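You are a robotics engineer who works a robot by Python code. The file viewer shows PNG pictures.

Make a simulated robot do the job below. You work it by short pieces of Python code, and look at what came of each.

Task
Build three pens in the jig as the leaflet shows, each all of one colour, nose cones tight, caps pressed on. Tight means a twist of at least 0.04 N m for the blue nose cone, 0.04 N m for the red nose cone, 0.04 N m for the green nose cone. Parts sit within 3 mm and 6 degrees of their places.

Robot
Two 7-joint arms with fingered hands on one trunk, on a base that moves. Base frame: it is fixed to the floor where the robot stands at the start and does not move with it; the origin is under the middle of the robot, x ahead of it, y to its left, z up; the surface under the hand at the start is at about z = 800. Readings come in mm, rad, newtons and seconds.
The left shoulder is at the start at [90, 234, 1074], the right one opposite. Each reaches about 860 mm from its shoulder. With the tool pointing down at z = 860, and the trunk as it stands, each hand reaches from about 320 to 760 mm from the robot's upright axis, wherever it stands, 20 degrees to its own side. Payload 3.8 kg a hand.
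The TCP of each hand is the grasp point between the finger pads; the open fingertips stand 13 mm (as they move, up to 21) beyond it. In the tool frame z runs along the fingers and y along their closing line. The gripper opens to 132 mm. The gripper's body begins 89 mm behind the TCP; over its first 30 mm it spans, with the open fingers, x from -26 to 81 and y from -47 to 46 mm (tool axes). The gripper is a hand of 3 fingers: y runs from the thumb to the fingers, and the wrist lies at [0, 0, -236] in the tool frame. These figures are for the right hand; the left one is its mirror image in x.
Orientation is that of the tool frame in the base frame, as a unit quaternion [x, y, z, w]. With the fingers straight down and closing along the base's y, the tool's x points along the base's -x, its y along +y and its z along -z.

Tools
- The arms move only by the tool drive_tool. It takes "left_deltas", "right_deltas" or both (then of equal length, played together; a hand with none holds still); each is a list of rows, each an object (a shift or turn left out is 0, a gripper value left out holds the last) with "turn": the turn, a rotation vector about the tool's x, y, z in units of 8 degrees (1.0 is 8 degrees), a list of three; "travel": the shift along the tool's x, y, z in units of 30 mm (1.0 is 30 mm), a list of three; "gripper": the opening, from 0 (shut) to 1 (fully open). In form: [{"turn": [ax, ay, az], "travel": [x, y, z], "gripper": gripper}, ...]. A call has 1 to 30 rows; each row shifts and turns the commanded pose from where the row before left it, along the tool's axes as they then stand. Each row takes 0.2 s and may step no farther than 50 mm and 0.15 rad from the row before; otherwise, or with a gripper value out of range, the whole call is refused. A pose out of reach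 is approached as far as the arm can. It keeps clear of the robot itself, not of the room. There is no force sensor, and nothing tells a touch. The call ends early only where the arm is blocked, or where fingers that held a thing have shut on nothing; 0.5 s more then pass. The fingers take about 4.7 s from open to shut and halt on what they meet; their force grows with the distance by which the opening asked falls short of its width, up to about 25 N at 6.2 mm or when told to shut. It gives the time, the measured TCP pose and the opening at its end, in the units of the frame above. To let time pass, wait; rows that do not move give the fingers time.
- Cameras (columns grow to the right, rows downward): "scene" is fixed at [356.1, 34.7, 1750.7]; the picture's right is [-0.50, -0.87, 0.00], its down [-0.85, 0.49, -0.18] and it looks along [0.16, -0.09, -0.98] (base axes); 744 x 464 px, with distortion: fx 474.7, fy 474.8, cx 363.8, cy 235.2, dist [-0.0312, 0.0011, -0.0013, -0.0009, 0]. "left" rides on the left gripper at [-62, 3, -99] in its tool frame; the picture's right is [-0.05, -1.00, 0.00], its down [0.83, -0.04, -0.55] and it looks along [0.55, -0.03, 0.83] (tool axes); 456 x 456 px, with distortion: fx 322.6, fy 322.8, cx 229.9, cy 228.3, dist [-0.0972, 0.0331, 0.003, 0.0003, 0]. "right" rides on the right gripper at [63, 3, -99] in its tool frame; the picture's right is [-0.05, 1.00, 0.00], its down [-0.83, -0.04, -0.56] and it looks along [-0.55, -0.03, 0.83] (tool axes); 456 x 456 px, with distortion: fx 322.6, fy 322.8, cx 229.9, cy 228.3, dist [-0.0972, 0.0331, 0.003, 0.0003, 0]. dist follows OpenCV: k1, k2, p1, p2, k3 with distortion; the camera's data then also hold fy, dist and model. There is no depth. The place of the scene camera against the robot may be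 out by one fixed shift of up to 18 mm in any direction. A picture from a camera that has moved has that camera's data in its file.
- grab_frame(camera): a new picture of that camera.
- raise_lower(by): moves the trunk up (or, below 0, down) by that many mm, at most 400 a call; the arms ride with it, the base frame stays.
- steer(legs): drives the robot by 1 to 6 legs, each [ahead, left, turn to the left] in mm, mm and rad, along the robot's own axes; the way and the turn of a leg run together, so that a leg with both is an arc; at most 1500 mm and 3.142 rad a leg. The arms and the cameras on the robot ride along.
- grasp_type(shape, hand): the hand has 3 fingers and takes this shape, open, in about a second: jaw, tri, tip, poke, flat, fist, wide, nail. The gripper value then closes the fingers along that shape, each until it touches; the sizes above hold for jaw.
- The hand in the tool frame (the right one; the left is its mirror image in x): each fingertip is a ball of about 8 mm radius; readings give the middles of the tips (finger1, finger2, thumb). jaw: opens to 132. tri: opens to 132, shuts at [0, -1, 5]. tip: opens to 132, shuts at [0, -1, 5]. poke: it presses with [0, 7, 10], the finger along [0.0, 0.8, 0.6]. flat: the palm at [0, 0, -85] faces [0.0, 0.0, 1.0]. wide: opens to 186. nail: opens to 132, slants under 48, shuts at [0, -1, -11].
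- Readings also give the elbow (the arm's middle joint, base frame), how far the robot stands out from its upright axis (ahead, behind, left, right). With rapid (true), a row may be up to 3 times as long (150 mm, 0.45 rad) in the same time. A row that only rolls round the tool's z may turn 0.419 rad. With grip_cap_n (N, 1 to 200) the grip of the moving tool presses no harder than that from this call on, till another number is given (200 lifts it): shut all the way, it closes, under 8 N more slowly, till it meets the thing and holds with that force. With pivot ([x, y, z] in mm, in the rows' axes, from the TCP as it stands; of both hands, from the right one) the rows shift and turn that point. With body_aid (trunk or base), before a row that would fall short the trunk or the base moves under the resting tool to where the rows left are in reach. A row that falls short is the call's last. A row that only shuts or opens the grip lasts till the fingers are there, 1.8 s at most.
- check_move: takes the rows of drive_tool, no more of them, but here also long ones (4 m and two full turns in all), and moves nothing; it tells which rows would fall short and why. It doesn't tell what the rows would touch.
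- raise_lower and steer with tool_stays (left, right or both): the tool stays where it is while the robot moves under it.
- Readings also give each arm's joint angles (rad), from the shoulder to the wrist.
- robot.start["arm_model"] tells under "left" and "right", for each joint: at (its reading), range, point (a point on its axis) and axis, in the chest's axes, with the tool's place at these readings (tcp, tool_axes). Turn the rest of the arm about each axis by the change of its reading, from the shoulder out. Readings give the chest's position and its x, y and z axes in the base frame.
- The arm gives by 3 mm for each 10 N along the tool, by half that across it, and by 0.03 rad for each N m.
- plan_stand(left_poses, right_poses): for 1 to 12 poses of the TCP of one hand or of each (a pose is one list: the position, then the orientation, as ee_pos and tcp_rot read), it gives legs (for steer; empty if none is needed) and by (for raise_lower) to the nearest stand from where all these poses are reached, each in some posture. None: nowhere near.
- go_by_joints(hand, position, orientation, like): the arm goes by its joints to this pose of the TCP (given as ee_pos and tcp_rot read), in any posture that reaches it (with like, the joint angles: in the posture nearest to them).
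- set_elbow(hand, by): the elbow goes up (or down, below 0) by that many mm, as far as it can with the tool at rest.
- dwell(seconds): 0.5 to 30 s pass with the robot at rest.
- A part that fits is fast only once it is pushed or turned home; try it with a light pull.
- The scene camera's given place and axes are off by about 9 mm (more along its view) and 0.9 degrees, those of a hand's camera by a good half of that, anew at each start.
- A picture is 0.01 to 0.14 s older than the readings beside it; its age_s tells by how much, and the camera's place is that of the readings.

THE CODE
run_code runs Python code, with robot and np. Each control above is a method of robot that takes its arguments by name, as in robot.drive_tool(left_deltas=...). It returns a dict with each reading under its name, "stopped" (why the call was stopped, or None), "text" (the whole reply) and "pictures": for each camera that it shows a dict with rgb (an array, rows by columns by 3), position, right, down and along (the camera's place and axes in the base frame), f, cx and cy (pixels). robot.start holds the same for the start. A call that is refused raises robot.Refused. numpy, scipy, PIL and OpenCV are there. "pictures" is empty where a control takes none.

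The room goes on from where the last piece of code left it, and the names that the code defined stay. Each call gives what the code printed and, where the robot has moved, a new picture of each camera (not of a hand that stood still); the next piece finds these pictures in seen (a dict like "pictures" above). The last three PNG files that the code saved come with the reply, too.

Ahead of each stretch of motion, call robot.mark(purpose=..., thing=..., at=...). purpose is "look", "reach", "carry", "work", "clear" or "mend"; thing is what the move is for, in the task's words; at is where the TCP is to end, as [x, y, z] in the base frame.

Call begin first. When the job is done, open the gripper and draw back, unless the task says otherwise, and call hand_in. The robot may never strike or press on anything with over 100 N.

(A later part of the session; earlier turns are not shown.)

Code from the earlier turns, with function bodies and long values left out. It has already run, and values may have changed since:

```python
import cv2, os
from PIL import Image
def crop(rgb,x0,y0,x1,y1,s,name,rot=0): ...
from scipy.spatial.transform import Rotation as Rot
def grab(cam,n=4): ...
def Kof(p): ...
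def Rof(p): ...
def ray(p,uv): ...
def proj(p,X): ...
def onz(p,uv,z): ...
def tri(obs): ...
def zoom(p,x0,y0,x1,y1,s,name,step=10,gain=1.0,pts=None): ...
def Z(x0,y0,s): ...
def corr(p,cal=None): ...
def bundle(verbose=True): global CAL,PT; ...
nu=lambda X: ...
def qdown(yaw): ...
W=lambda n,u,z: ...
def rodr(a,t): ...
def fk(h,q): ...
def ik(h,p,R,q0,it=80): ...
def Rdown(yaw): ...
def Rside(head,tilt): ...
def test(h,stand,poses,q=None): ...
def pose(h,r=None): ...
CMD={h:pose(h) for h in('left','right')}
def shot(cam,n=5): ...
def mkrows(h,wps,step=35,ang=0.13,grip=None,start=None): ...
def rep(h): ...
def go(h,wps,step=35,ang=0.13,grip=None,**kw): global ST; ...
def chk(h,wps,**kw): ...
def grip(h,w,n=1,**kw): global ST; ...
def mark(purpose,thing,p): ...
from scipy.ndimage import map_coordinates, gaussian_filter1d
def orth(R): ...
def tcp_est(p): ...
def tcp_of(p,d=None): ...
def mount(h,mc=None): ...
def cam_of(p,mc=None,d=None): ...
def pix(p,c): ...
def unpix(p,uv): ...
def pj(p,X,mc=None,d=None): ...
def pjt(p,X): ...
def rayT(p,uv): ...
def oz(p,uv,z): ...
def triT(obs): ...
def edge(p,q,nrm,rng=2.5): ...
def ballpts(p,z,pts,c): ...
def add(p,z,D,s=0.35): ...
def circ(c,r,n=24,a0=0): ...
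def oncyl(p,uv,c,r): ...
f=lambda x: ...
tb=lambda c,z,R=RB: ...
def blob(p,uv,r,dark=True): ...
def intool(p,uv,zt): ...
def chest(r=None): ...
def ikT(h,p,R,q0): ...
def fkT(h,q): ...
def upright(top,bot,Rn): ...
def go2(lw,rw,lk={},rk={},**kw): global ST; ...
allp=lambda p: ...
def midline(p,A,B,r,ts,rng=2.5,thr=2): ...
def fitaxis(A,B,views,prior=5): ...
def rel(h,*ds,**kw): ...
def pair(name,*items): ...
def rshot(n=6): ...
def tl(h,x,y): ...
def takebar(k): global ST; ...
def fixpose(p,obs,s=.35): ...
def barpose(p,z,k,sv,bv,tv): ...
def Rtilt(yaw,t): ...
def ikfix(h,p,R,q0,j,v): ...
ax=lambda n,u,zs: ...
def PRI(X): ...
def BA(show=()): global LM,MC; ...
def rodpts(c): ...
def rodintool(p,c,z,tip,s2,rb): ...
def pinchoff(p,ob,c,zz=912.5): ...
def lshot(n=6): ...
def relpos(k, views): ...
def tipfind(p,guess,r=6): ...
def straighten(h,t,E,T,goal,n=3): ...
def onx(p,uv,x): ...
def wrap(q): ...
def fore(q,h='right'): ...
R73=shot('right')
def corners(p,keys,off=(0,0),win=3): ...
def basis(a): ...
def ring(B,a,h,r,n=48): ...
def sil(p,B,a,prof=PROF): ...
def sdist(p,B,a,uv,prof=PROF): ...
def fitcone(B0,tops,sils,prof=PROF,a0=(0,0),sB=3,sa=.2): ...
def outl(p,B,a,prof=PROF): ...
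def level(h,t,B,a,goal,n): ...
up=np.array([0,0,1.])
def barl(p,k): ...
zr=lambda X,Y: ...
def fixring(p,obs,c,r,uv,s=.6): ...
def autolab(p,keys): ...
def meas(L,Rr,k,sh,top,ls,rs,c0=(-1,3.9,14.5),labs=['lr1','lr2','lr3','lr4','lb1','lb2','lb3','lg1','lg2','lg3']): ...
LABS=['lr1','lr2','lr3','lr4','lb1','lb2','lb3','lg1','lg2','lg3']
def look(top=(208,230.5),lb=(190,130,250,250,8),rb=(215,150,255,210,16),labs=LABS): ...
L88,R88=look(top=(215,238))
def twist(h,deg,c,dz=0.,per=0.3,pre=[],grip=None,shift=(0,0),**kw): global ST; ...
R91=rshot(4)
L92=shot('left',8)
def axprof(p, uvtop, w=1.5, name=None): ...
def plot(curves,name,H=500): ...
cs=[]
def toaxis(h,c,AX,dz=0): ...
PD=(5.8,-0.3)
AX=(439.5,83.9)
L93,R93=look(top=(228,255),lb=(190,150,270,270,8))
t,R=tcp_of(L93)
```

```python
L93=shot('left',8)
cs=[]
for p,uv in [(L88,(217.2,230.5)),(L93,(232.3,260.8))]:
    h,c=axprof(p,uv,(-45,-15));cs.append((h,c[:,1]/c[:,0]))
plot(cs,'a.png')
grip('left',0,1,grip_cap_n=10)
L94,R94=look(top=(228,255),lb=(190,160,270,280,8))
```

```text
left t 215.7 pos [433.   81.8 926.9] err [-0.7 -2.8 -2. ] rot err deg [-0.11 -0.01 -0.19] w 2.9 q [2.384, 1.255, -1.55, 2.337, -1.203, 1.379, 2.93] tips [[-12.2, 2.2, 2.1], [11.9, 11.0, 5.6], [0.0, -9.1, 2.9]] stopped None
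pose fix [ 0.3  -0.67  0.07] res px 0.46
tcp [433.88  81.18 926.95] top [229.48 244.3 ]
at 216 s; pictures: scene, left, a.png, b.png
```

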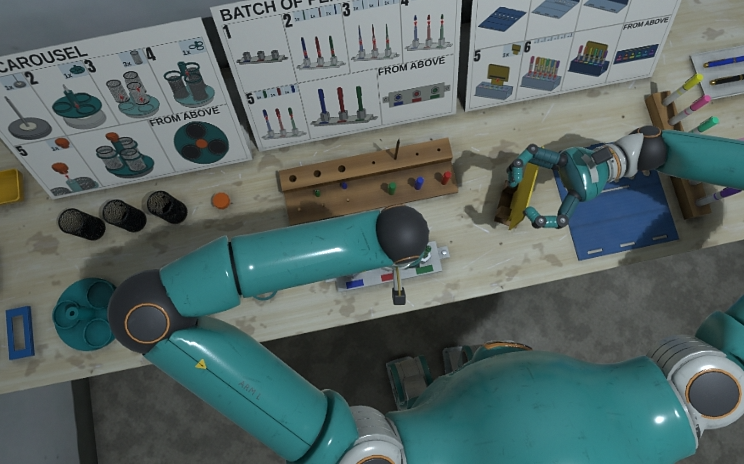

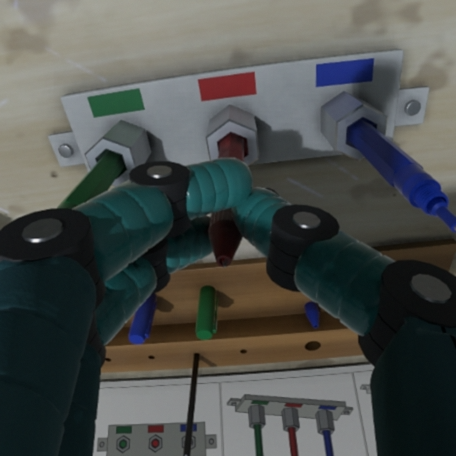

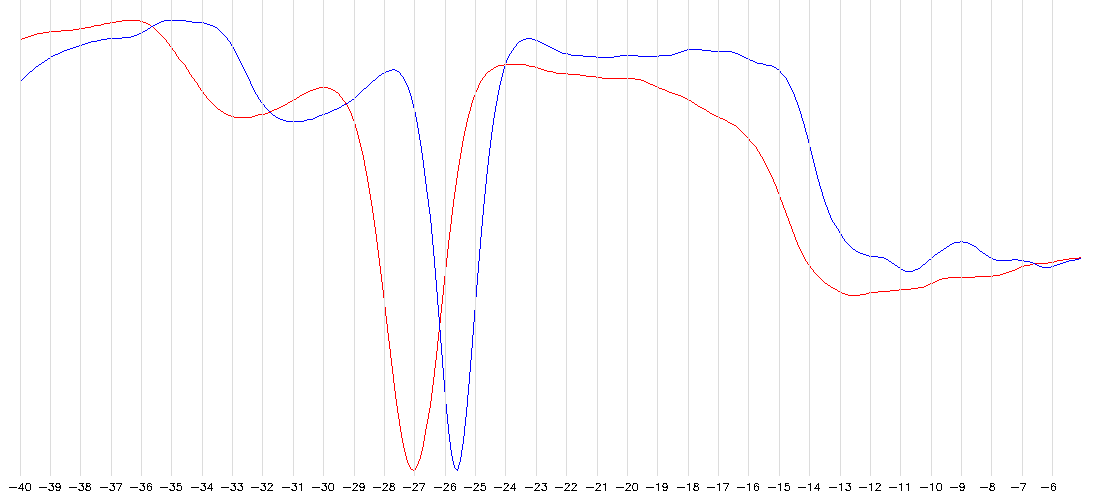

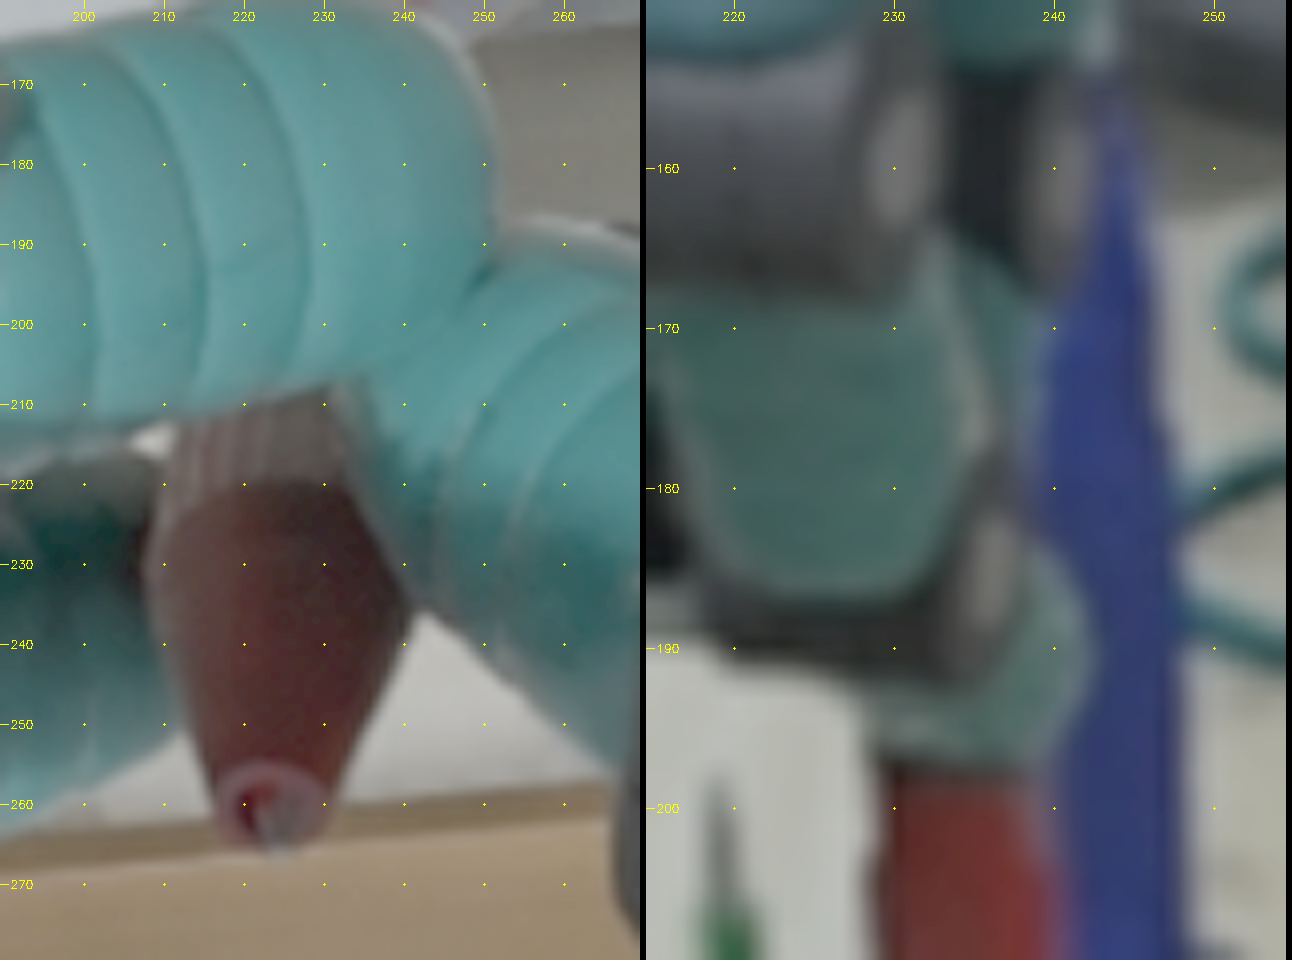

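```python
L94=shot('left',8)
PD=(5.9,1.8)
twist('left',170,PD,pre=[toaxis('left',PD,AX,-0.5)],per=0.3)
L95=shot('left',8);R95=rshot(4)
pair('b.png',(L94,200,195,250,275,10,{'gain':2.0}),(L95,200,195,250,275,10,{'gain':2.0}),(R95,220,150,250,250,8,{'gain':1.6}))
```

```text
left t 218.4 pos [445.9  80.6 927.5] err [ 0.5 -1.5 -0.9] rot err deg [ 0.09  0.13 -0.23] w 2.0 q [2.147, 1.215, -1.279, 2.29, -1.255, 1.541, -0.012] tips [[-12.2, 2.2, 2.1], [11.9, 11.0, 5.6], [0.4, -9.5, 4.2]] stopped None
yaw -0.0 axis cmd [439.5  83.9 928.4]
at 218 s; pictures: scene, right, left, b.png
```

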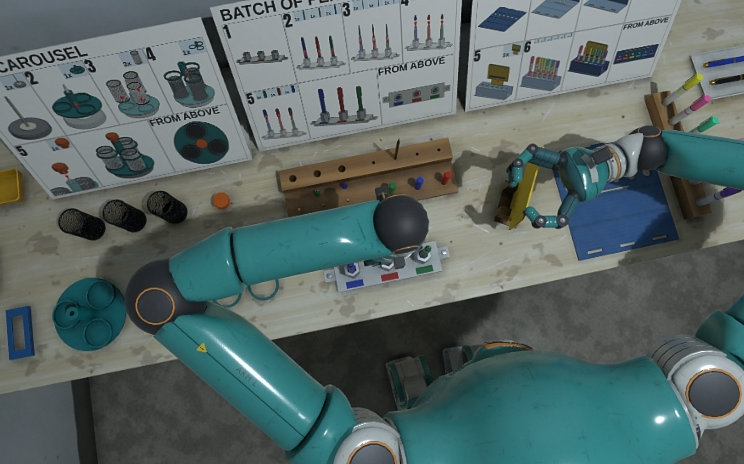

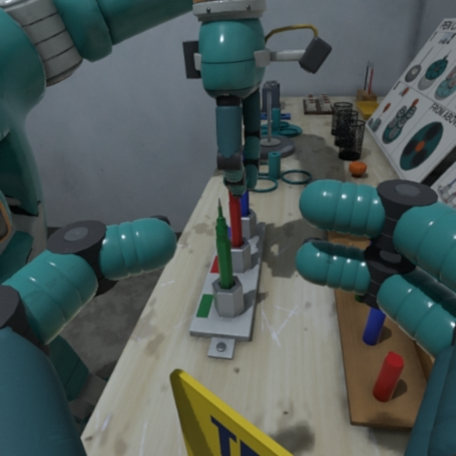

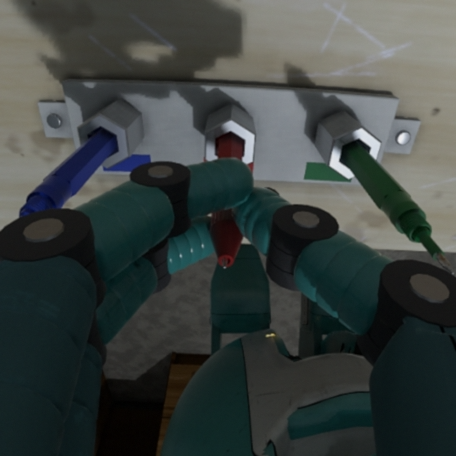

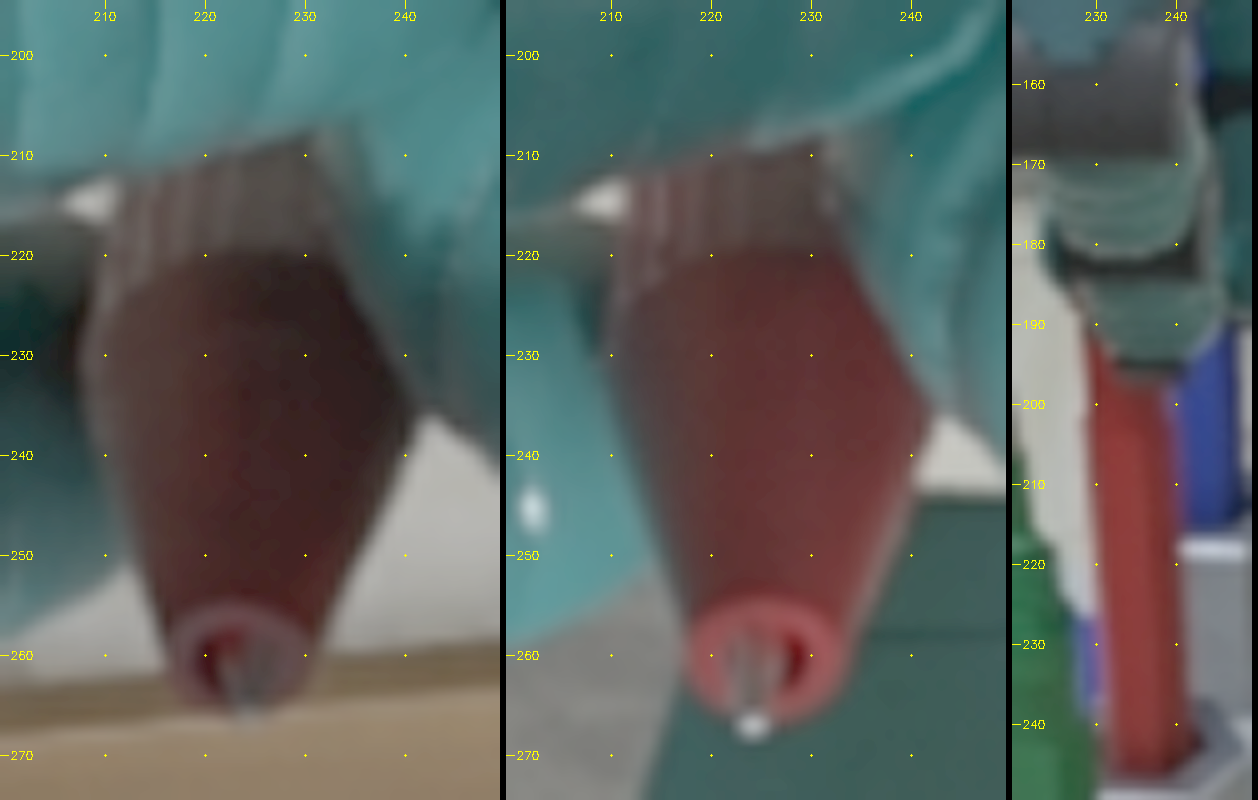

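```python
PD=(5.9,1.5)
twist('left',160,PD,per=0.3)
L96=shot('left',8);R96=rshot(4)
pair('b.png',(L95,200,195,250,275,10,{'gain':2.0}),(L96,200,195,250,275,10,{'gain':2.0}),(R96,220,150,250,250,8,{'gain':1.6}))
```

```text
left t 220.9 pos [432.7  80.4 926.2] err [-0.7 -2.6 -2.2] rot err deg [-0.07 -0.15 -0.2 ] w 2.0 q [1.943, 1.161, -1.019, 2.33, -1.29, 1.691, -2.719] tips [[-12.2, 2.2, 2.1], [11.9, 11.0, 5.6], [0.4, -9.5, 4.2]] stopped None
yaw -160.0 axis cmd [439.5  83.6 928.4]
at 221 s; pictures: scene, left, b.png
```

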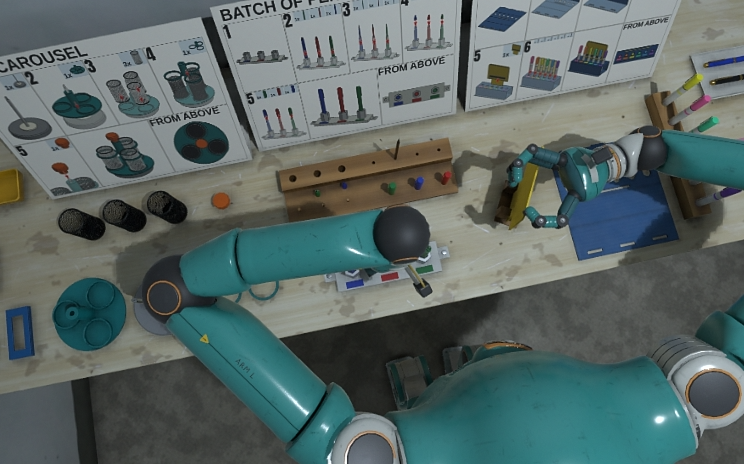

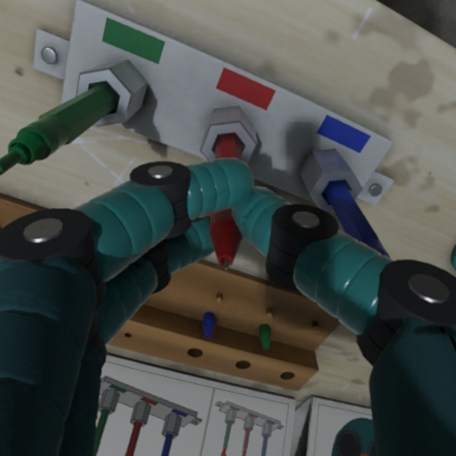

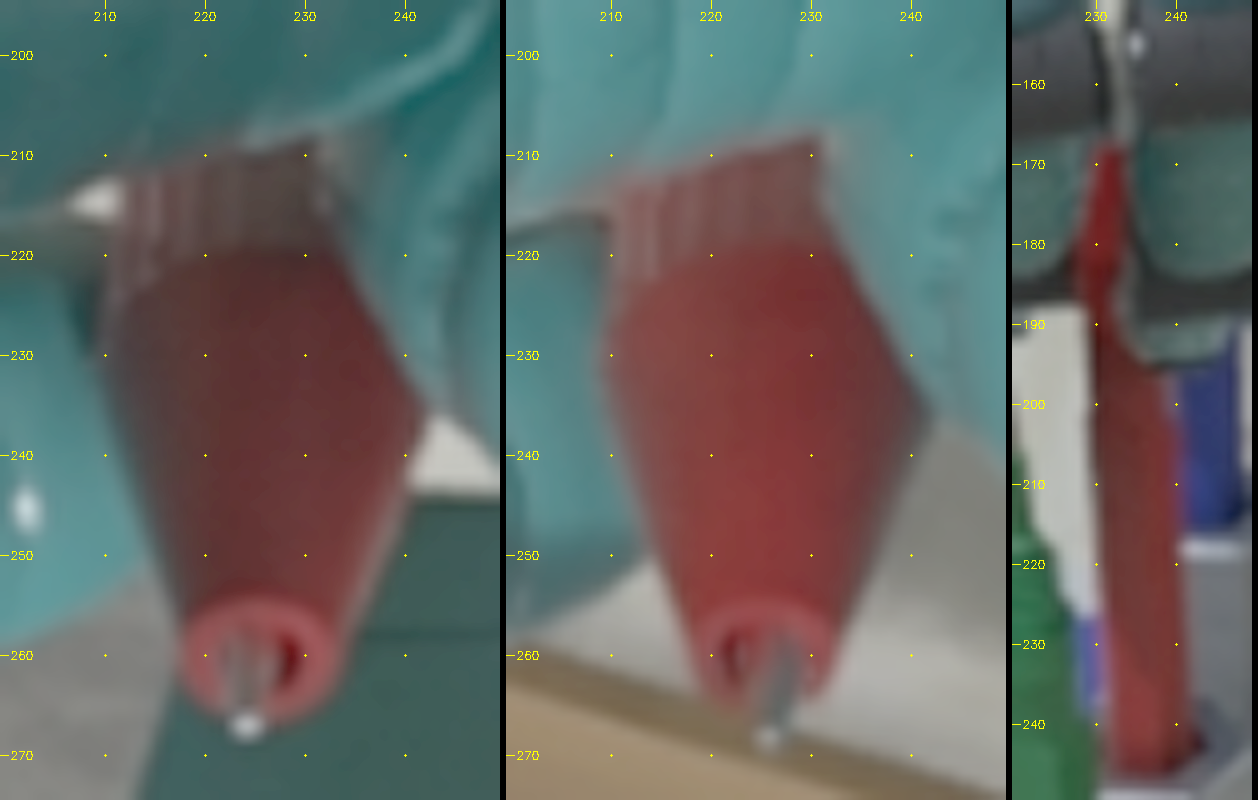

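```python
def ribs(p,y0=213,y1=218,x0=208,x1=232):
    g=p['rgb'].astype(float)[...,1:].mean(2);xs=np.arange(x0,x1,.1)
    v=np.mean([map_coordinates(g,[np.full_like(xs,y),xs],order=3) for y in np.arange(y0,y1,.5)],0)
    return xs,v-gaussian_filter1d(v,15)
plot([ribs(p,x0=211,x1=230) for p in (L94,L95,L96)],'a.png',300)
grip('left',19,1)
L97=shot('left',8)
pair('b.png',(L92,190,168,240,258,10,{'gain':2.0}),(L97,205,185,255,275,10,{'gain':2.0}))
```

```text
left t 222.1 pos [432.9  80.4 926. ] err [-0.6 -2.6 -2.4] rot err deg [ 0.    0.   -0.08] w 18.8 q [1.943, 1.159, -1.019, 2.327, -1.288, 1.691, -2.719] tips [[-11.6, 15.9, 4.9], [12.3, 17.3, 4.8], [0.1, -17.5, 4.6]] stopped None
at 222 s; pictures: scene, left, a.png, b.png
```

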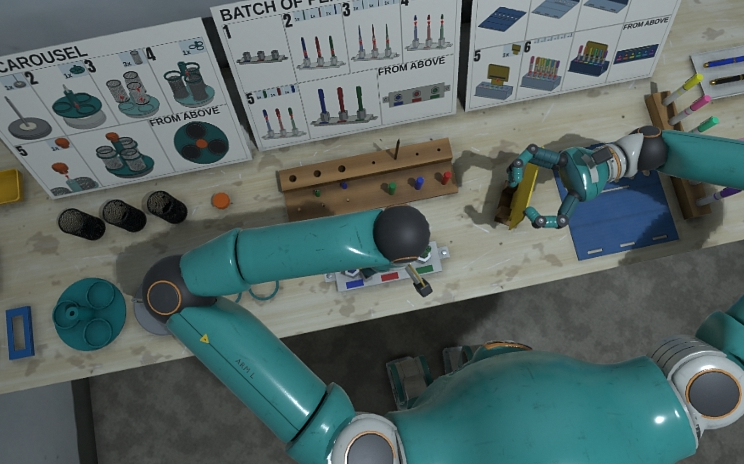

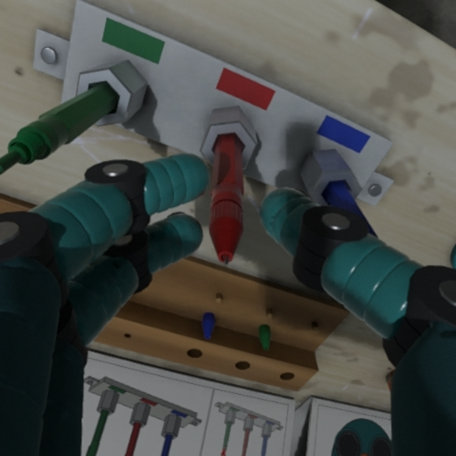

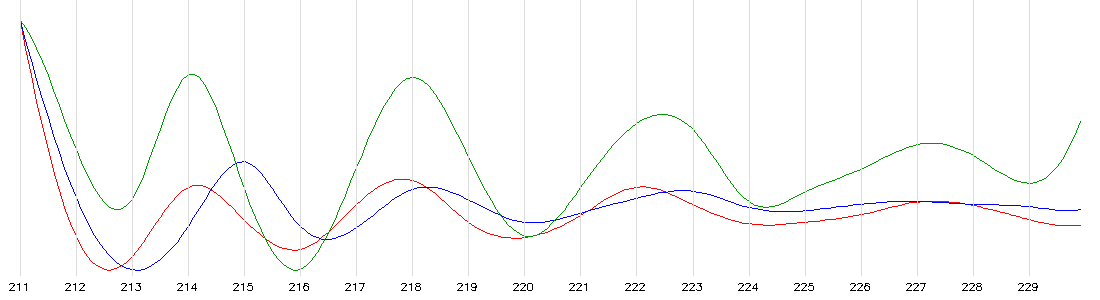

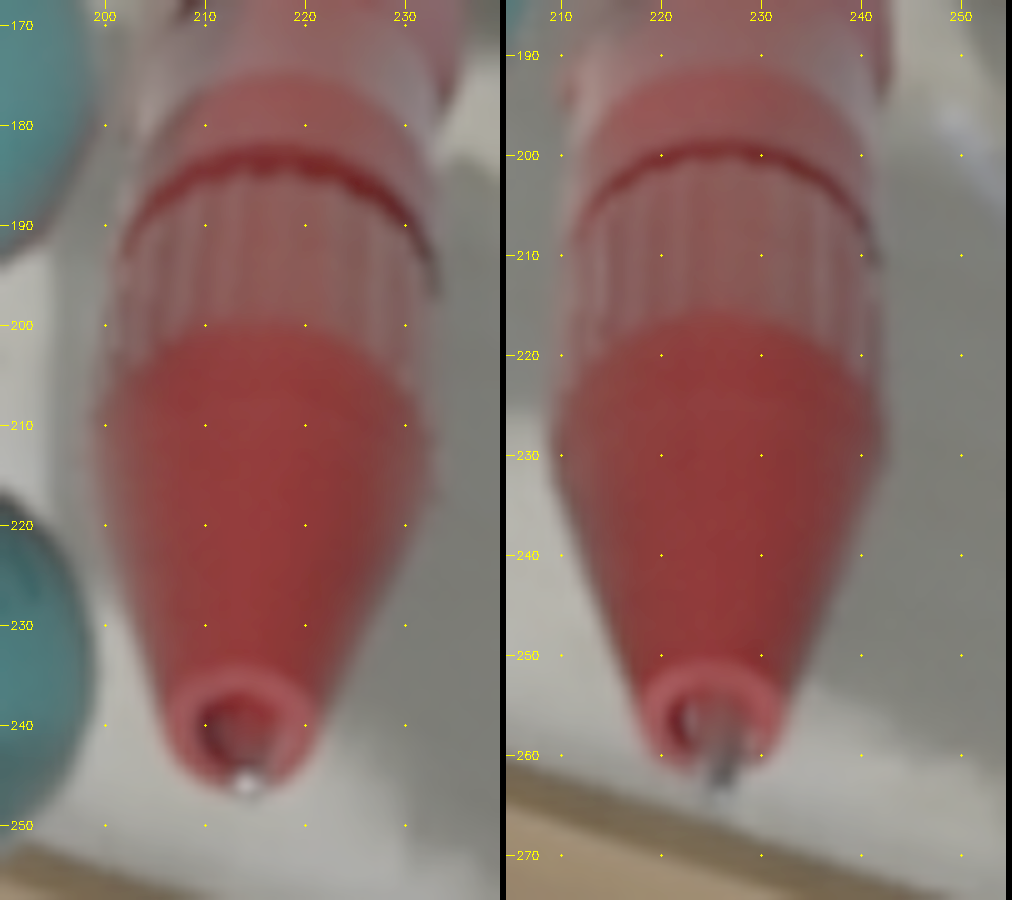

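```python
PD=(6.2,1.3)
twist('left',-330,PD,per=0.305)
L98=shot('left',8)
fixpose(L98,autolab(L98,LABS));t,R=tcp_of(L98);print(t,R.T@(LM['topR']+[0,.55,0]-t))
pair('b.png',(L93,210,185,260,275,10,{'gain':2.0}),(L98,205,185,255,275,10,{'gain':2.0}))
```

```text
left t 226.3 pos [434.4  84.5 927.4] err [ 0.6 -1.8 -1. ] rot err deg [-0.11 -0.01 -0.08] w 19.5 q [2.391, 1.265, -1.557, 2.335, -1.194, 1.381, 2.92] tips [[-12.7, 17.3, 5.1], [12.3, 17.3, 4.8], [-0.2, -19.3, 4.5]] stopped None
yaw 170.0 axis cmd [439.7  83.9 928.4]
pose fix [ 0.18 -0.7   0.29] res px 0.71
[434.63164671  83.81226153 928.02204851] [5.47959402 1.49444502 5.1378279 ]
at 226 s; pictures: scene, left, b.png
```

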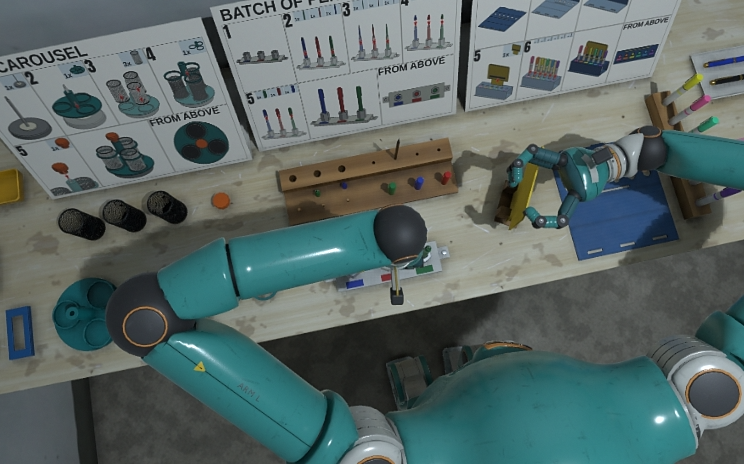

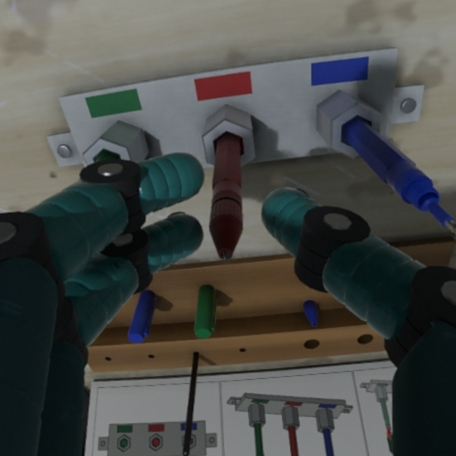

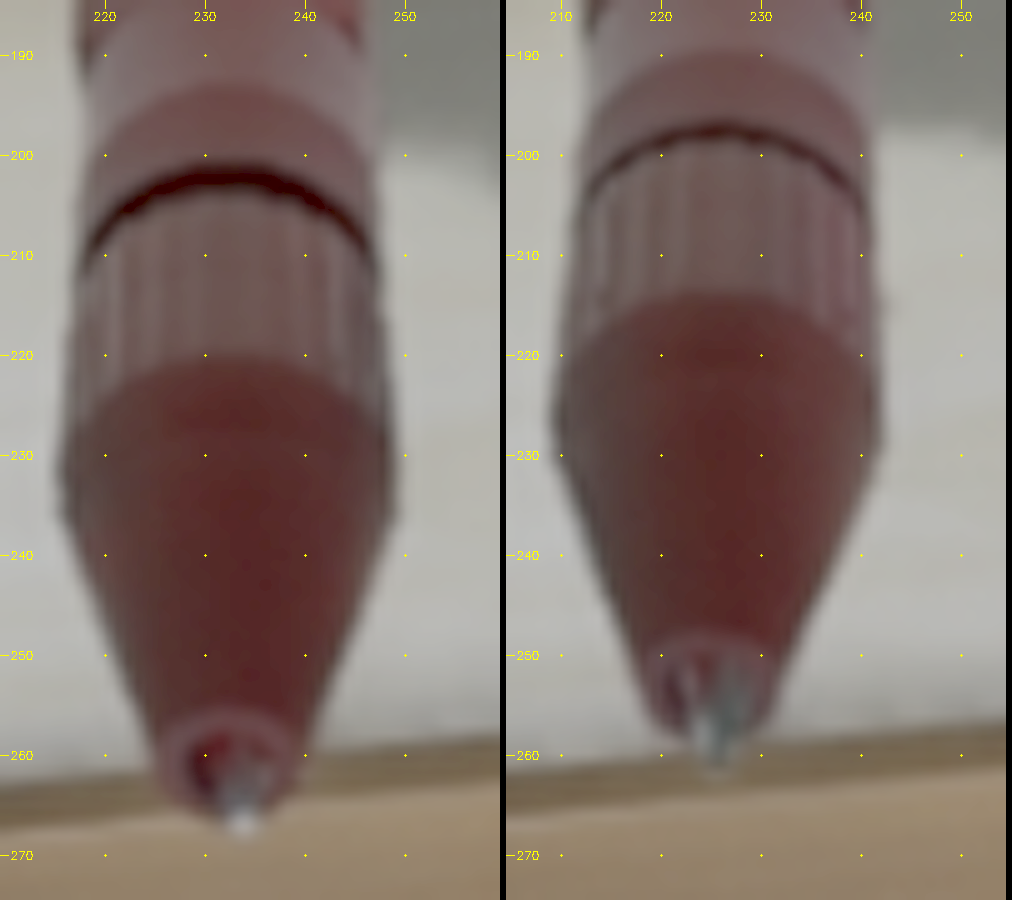

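```python
rel('left',(-0.5,0,-1.2,1))
grip('left',0,1,grip_cap_n=10)
L99=shot('left',6)
PD=(6.0,1.6)
twist('left',150,PD,per=0.3)
L100=shot('left',6);R100=rshot(3)
plot([ribs(p,x0=212,x1=230) for p in (L99,L100)],'a.png',300)
pair('b.png',(L99,200,195,250,275,10,{'gain':2.0}),(L100,200,195,250,275,10,{'gain':2.0}),(R100,220,150,250,250,8,{'gain':1.6}))
```

```text
left t 226.8 pos [433.8  85.4 926.4] err [ 0.5 -0.8 -0.8] rot err deg [-0.12  0.11 -0.19] w 19.5 q [2.388, 1.265, -1.557, 2.337, -1.197, 1.379, 2.918] tips [[-12.7, 17.3, 5.1], [12.3, 17.3, 4.8], [-0.2, -19.3, 4.5]] stopped None
left t 228.3 pos [433.8  85.2 926.3] err [ 0.4 -1.  -0.9] rot err deg [-0.12  0.11 -0.3 ] w 3.8 q [2.388, 1.264, -1.557, 2.337, -1.197, 1.379, 2.916] tips [[-12.1, 1.3, 2.5], [12.2, 11.1, 4.9], [-0.2, -9.3, 2.8]] stopped None
left t 230.6 pos [446.3  82.4 925.4] err [ 1.2 -1.8 -1.8] rot err deg [ 0.04 -0.11 -0.2 ] w 3.4 q [2.182, 1.23, -1.323, 2.297, -1.251, 1.513, 0.325] tips [[-12.1, 1.3, 2.5], [12.2, 11.1, 4.9], [-0.2, -9.3, 2.8]] stopped None
yaw 20.0 axis cmd [439.   83.6 927.2]
at 231 s; pictures: scene, left, a.png, b.png
```

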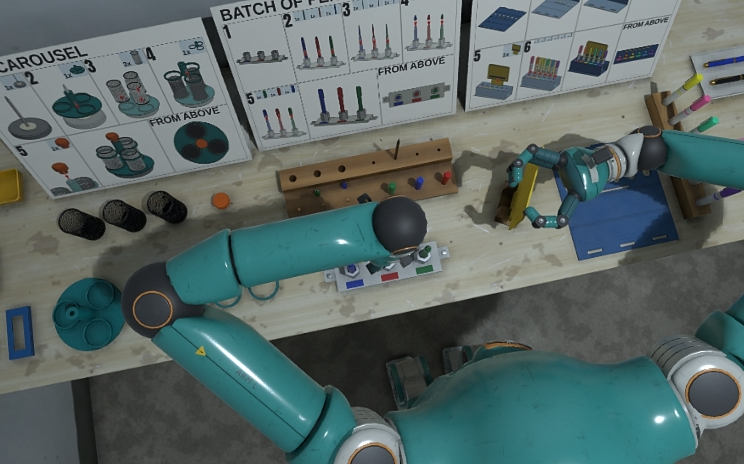

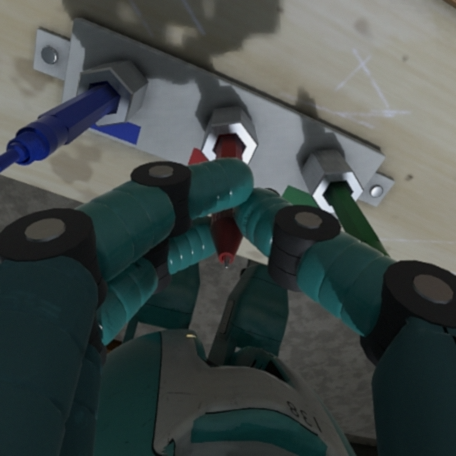

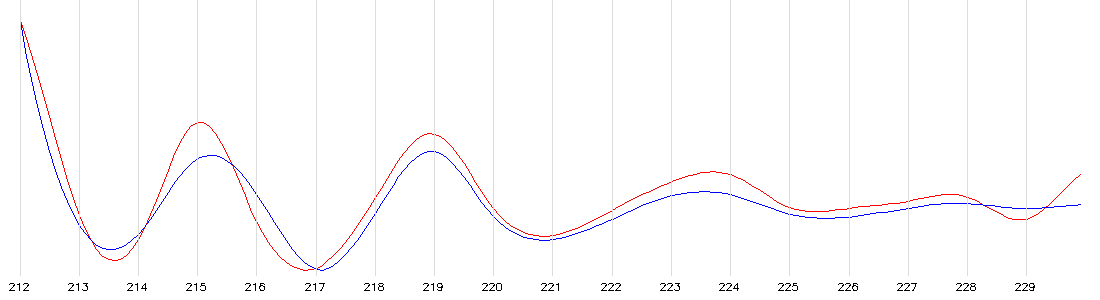

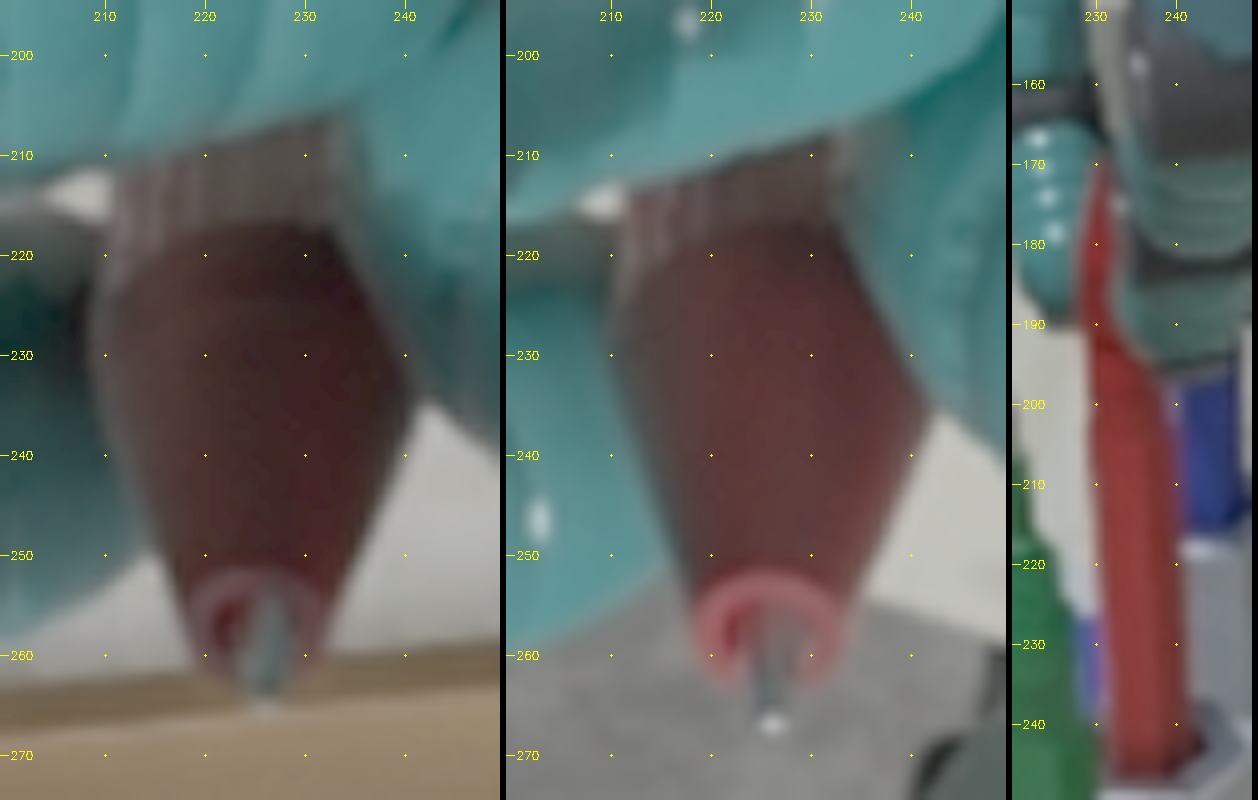

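```python
twist('left',95,PD,per=0.3)
L101=shot('left',6);R101=rshot(3)
plot([ribs(p,211.5,215.5,212,230) for p in (L100,L101)],'a.png',300)
pair('b.png',(L100,200,195,250,275,10,{'gain':2.0}),(L101,200,195,250,275,10,{'gain':2.0}),(R101,220,150,250,250,8,{'gain':1.6}))
```

```text
left t 232.3 pos [440.5  75.5 924.4] err [ 1.6 -2.  -2.8] rot err deg [ 0.01  0.26 -0.12] w 2.4 q [2.068, 1.182, -1.178, 2.302, -1.269, 1.595, -1.274] tips [[-12.1, 1.3, 2.5], [12.6, 9.8, 5.0], [0.6, -8.6, 4.3]] stopped None
yaw -75.0 axis cmd [439.   83.6 927.2]
at 232 s; pictures: scene, left, a.png, b.png
```

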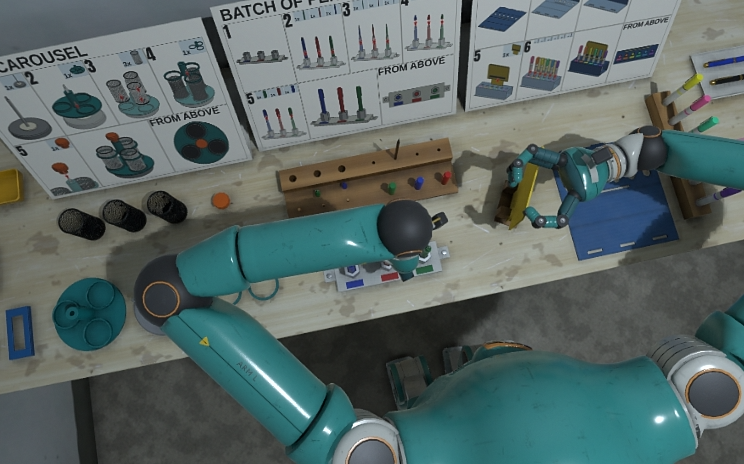

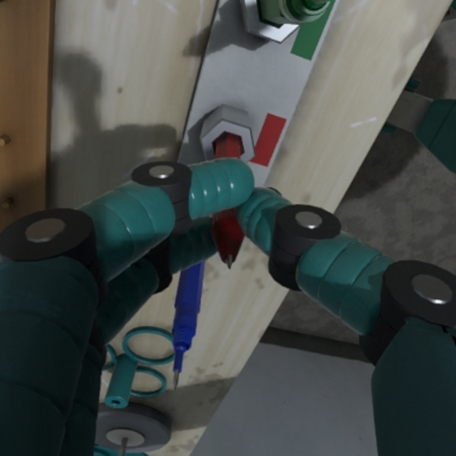

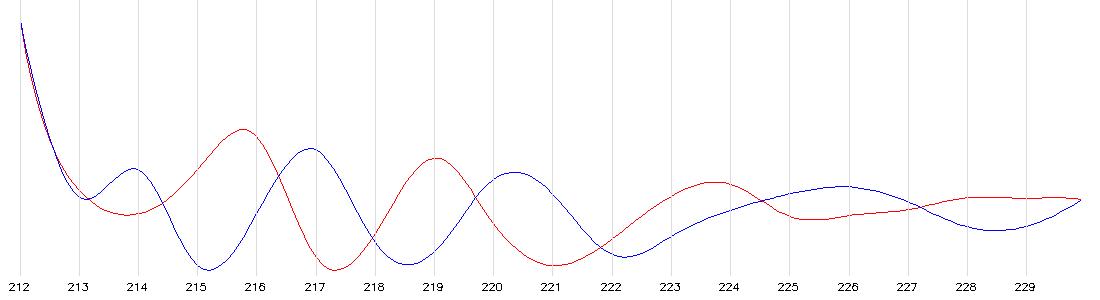

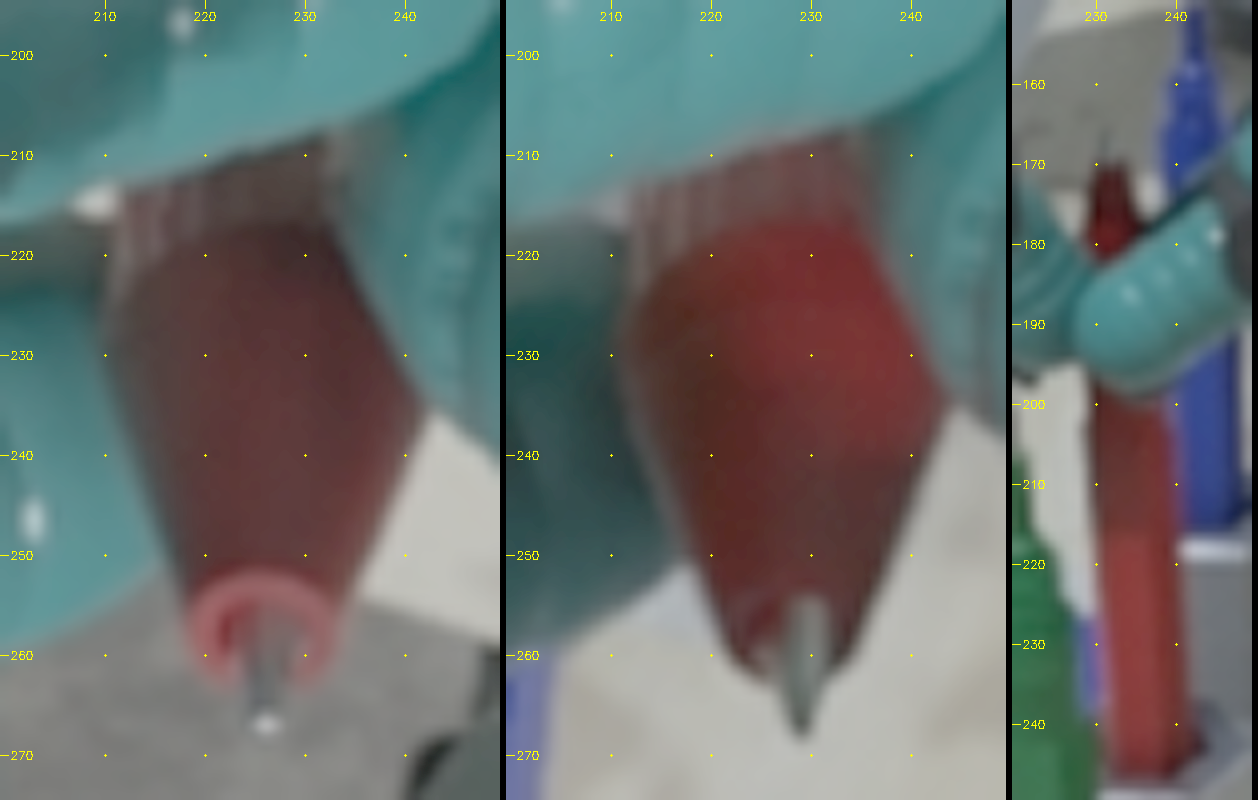

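```python
twist('left',45,(6.0,1.2),per=0.27)
L102=shot('left',6);R102=rshot(3)
plot([ribs(p,211.5,215.5,212,230) for p in (L101,L102)],'a.png',300)
pair('b.png',(L101,200,195,250,275,10,{'gain':2.0}),(L102,200,195,250,275,10,{'gain':2.0}),(R102,220,150,250,250,8,{'gain':1.6}))
```

```text
left t 233.4 pos [435.5  78.3 925.4] err [ 0.9 -0.6 -1.8] rot err deg [ 0.09  0.07 -0.12] w 2.4 q [2.009, 1.171, -1.101, 2.321, -1.281, 1.639, -2.035] tips [[-12.1, 1.3, 2.5], [12.6, 9.8, 5.0], [0.6, -8.6, 4.3]] stopped None
yaw -120.0 axis cmd [438.6  83.5 927.2]
at 233 s; pictures: scene, left, a.png, b.png
```

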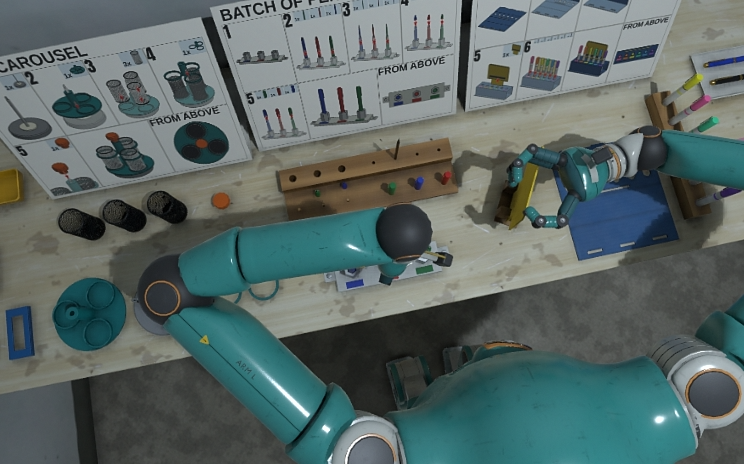

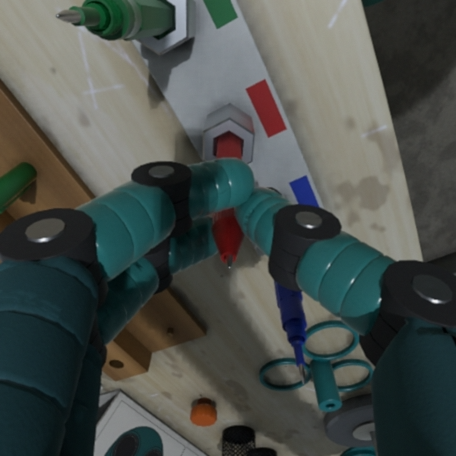

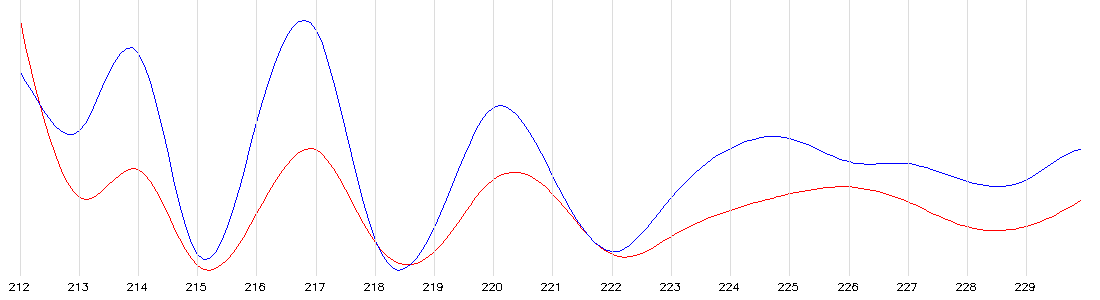

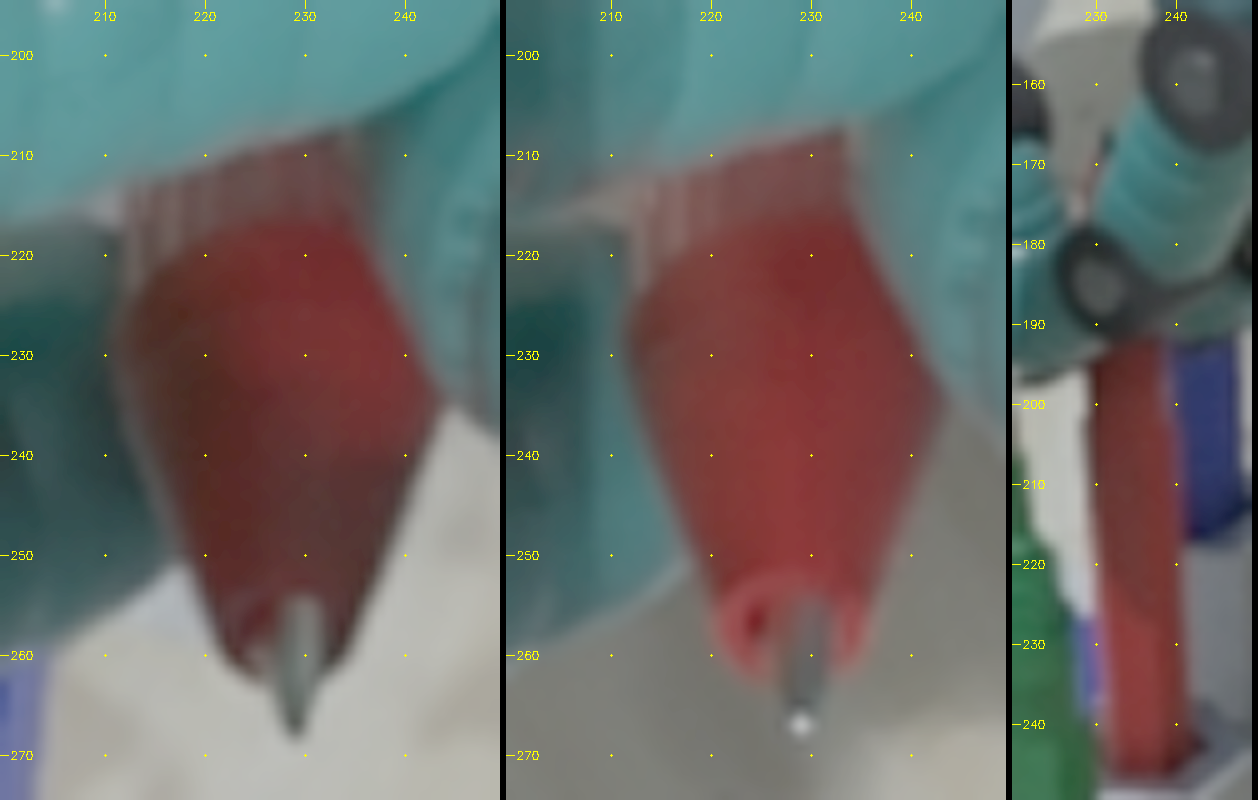

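```python
twist('left',41,(6.0,1.2),per=0.27)
L103=shot('left',6);R103=rshot(3)
plot([ribs(p,211.5,215.5,212,230) for p in (L102,L103)],'a.png',300)
pair('b.png',(L102,200,195,250,275,10,{'gain':2.0}),(L103,200,195,250,275,10,{'gain':2.0}),(R103,220,150,250,250,8,{'gain':1.6}))
```

```text
left t 234.5 pos [431.8  80.8 925.7] err [-0.8 -1.9 -1.5] rot err deg [-0.15  0.43 -0.23] w 2.4 q [1.951, 1.166, -1.031, 2.328, -1.281, 1.681, -2.74] tips [[-12.1, 1.3, 2.5], [12.6, 9.8, 5.0], [0.6, -8.6, 4.3]] stopped None
yaw -161.0 axis cmd [438.6  83.5 927.2]
at 234 s; pictures: scene, left, a.png, b.png
```

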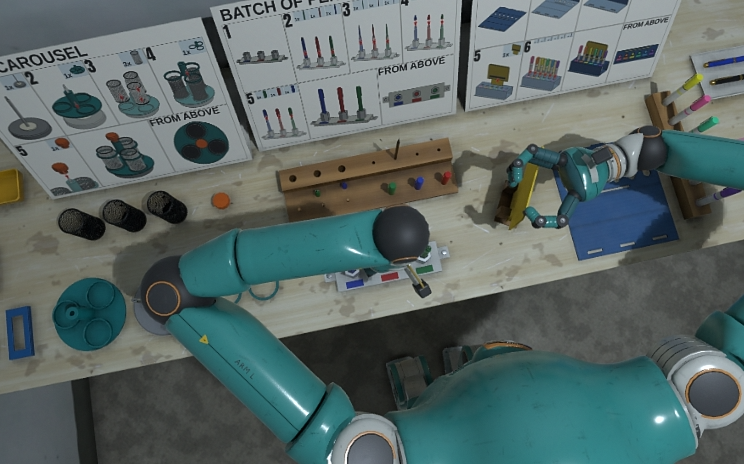

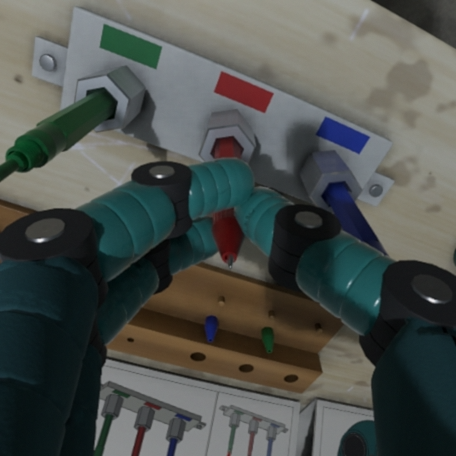

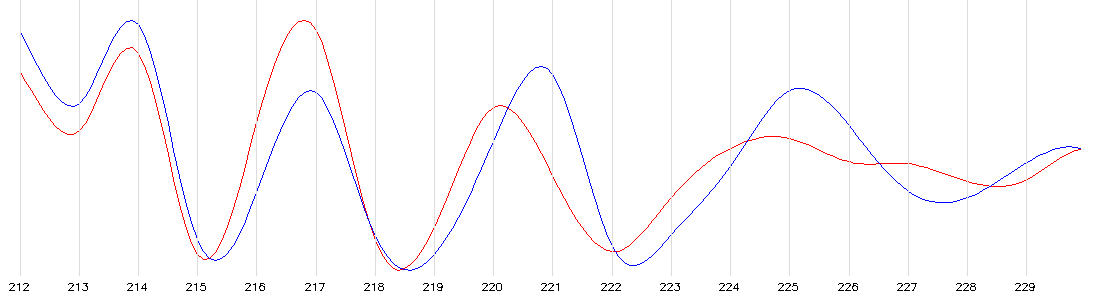

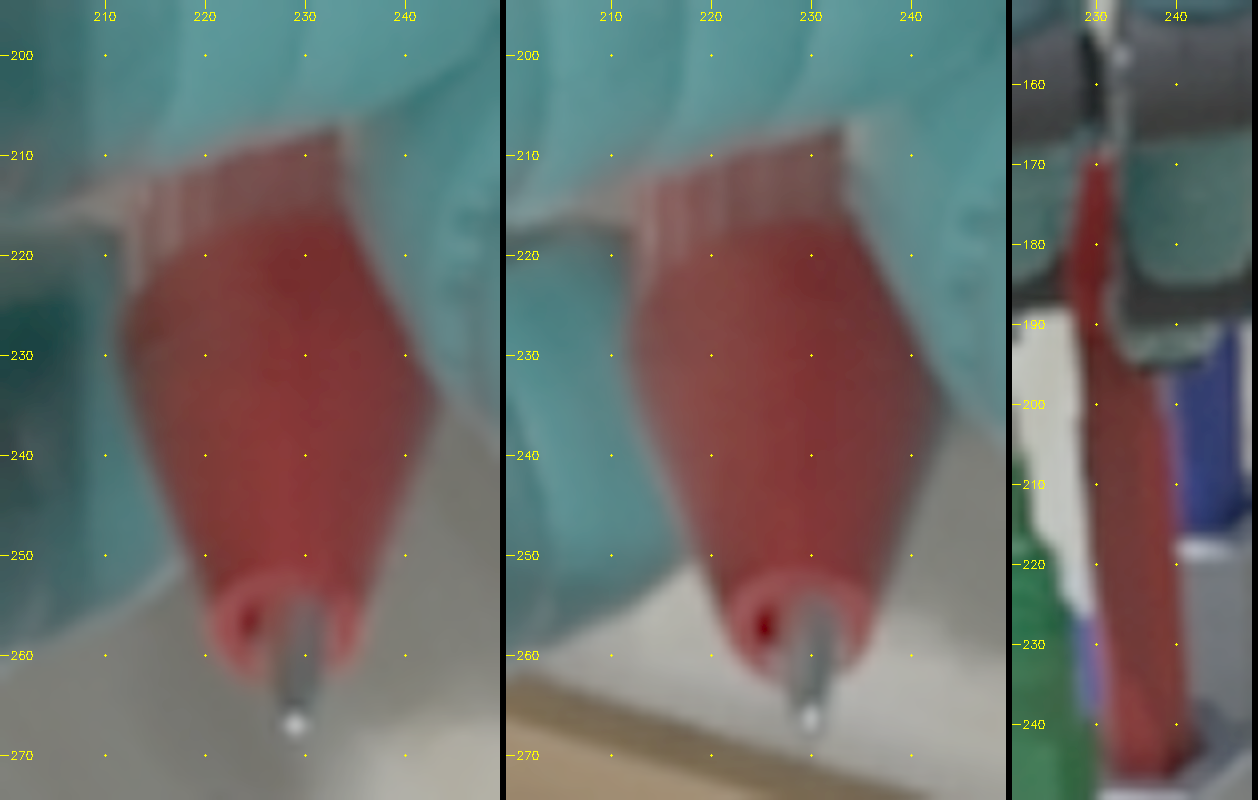

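```python
pair('a.png',*[(p,205,120,255,165,6,{'gain':2.0}) for p in (L99,L100,L101,L102,L103)])
pair('b.png',*[(p,224,195,246,250,10,{'gain':1.6}) for p in (R73,R91,R96,R100,R101,R102,R103)])
```

```text
at 234 s; pictures: a.png, b.png
```

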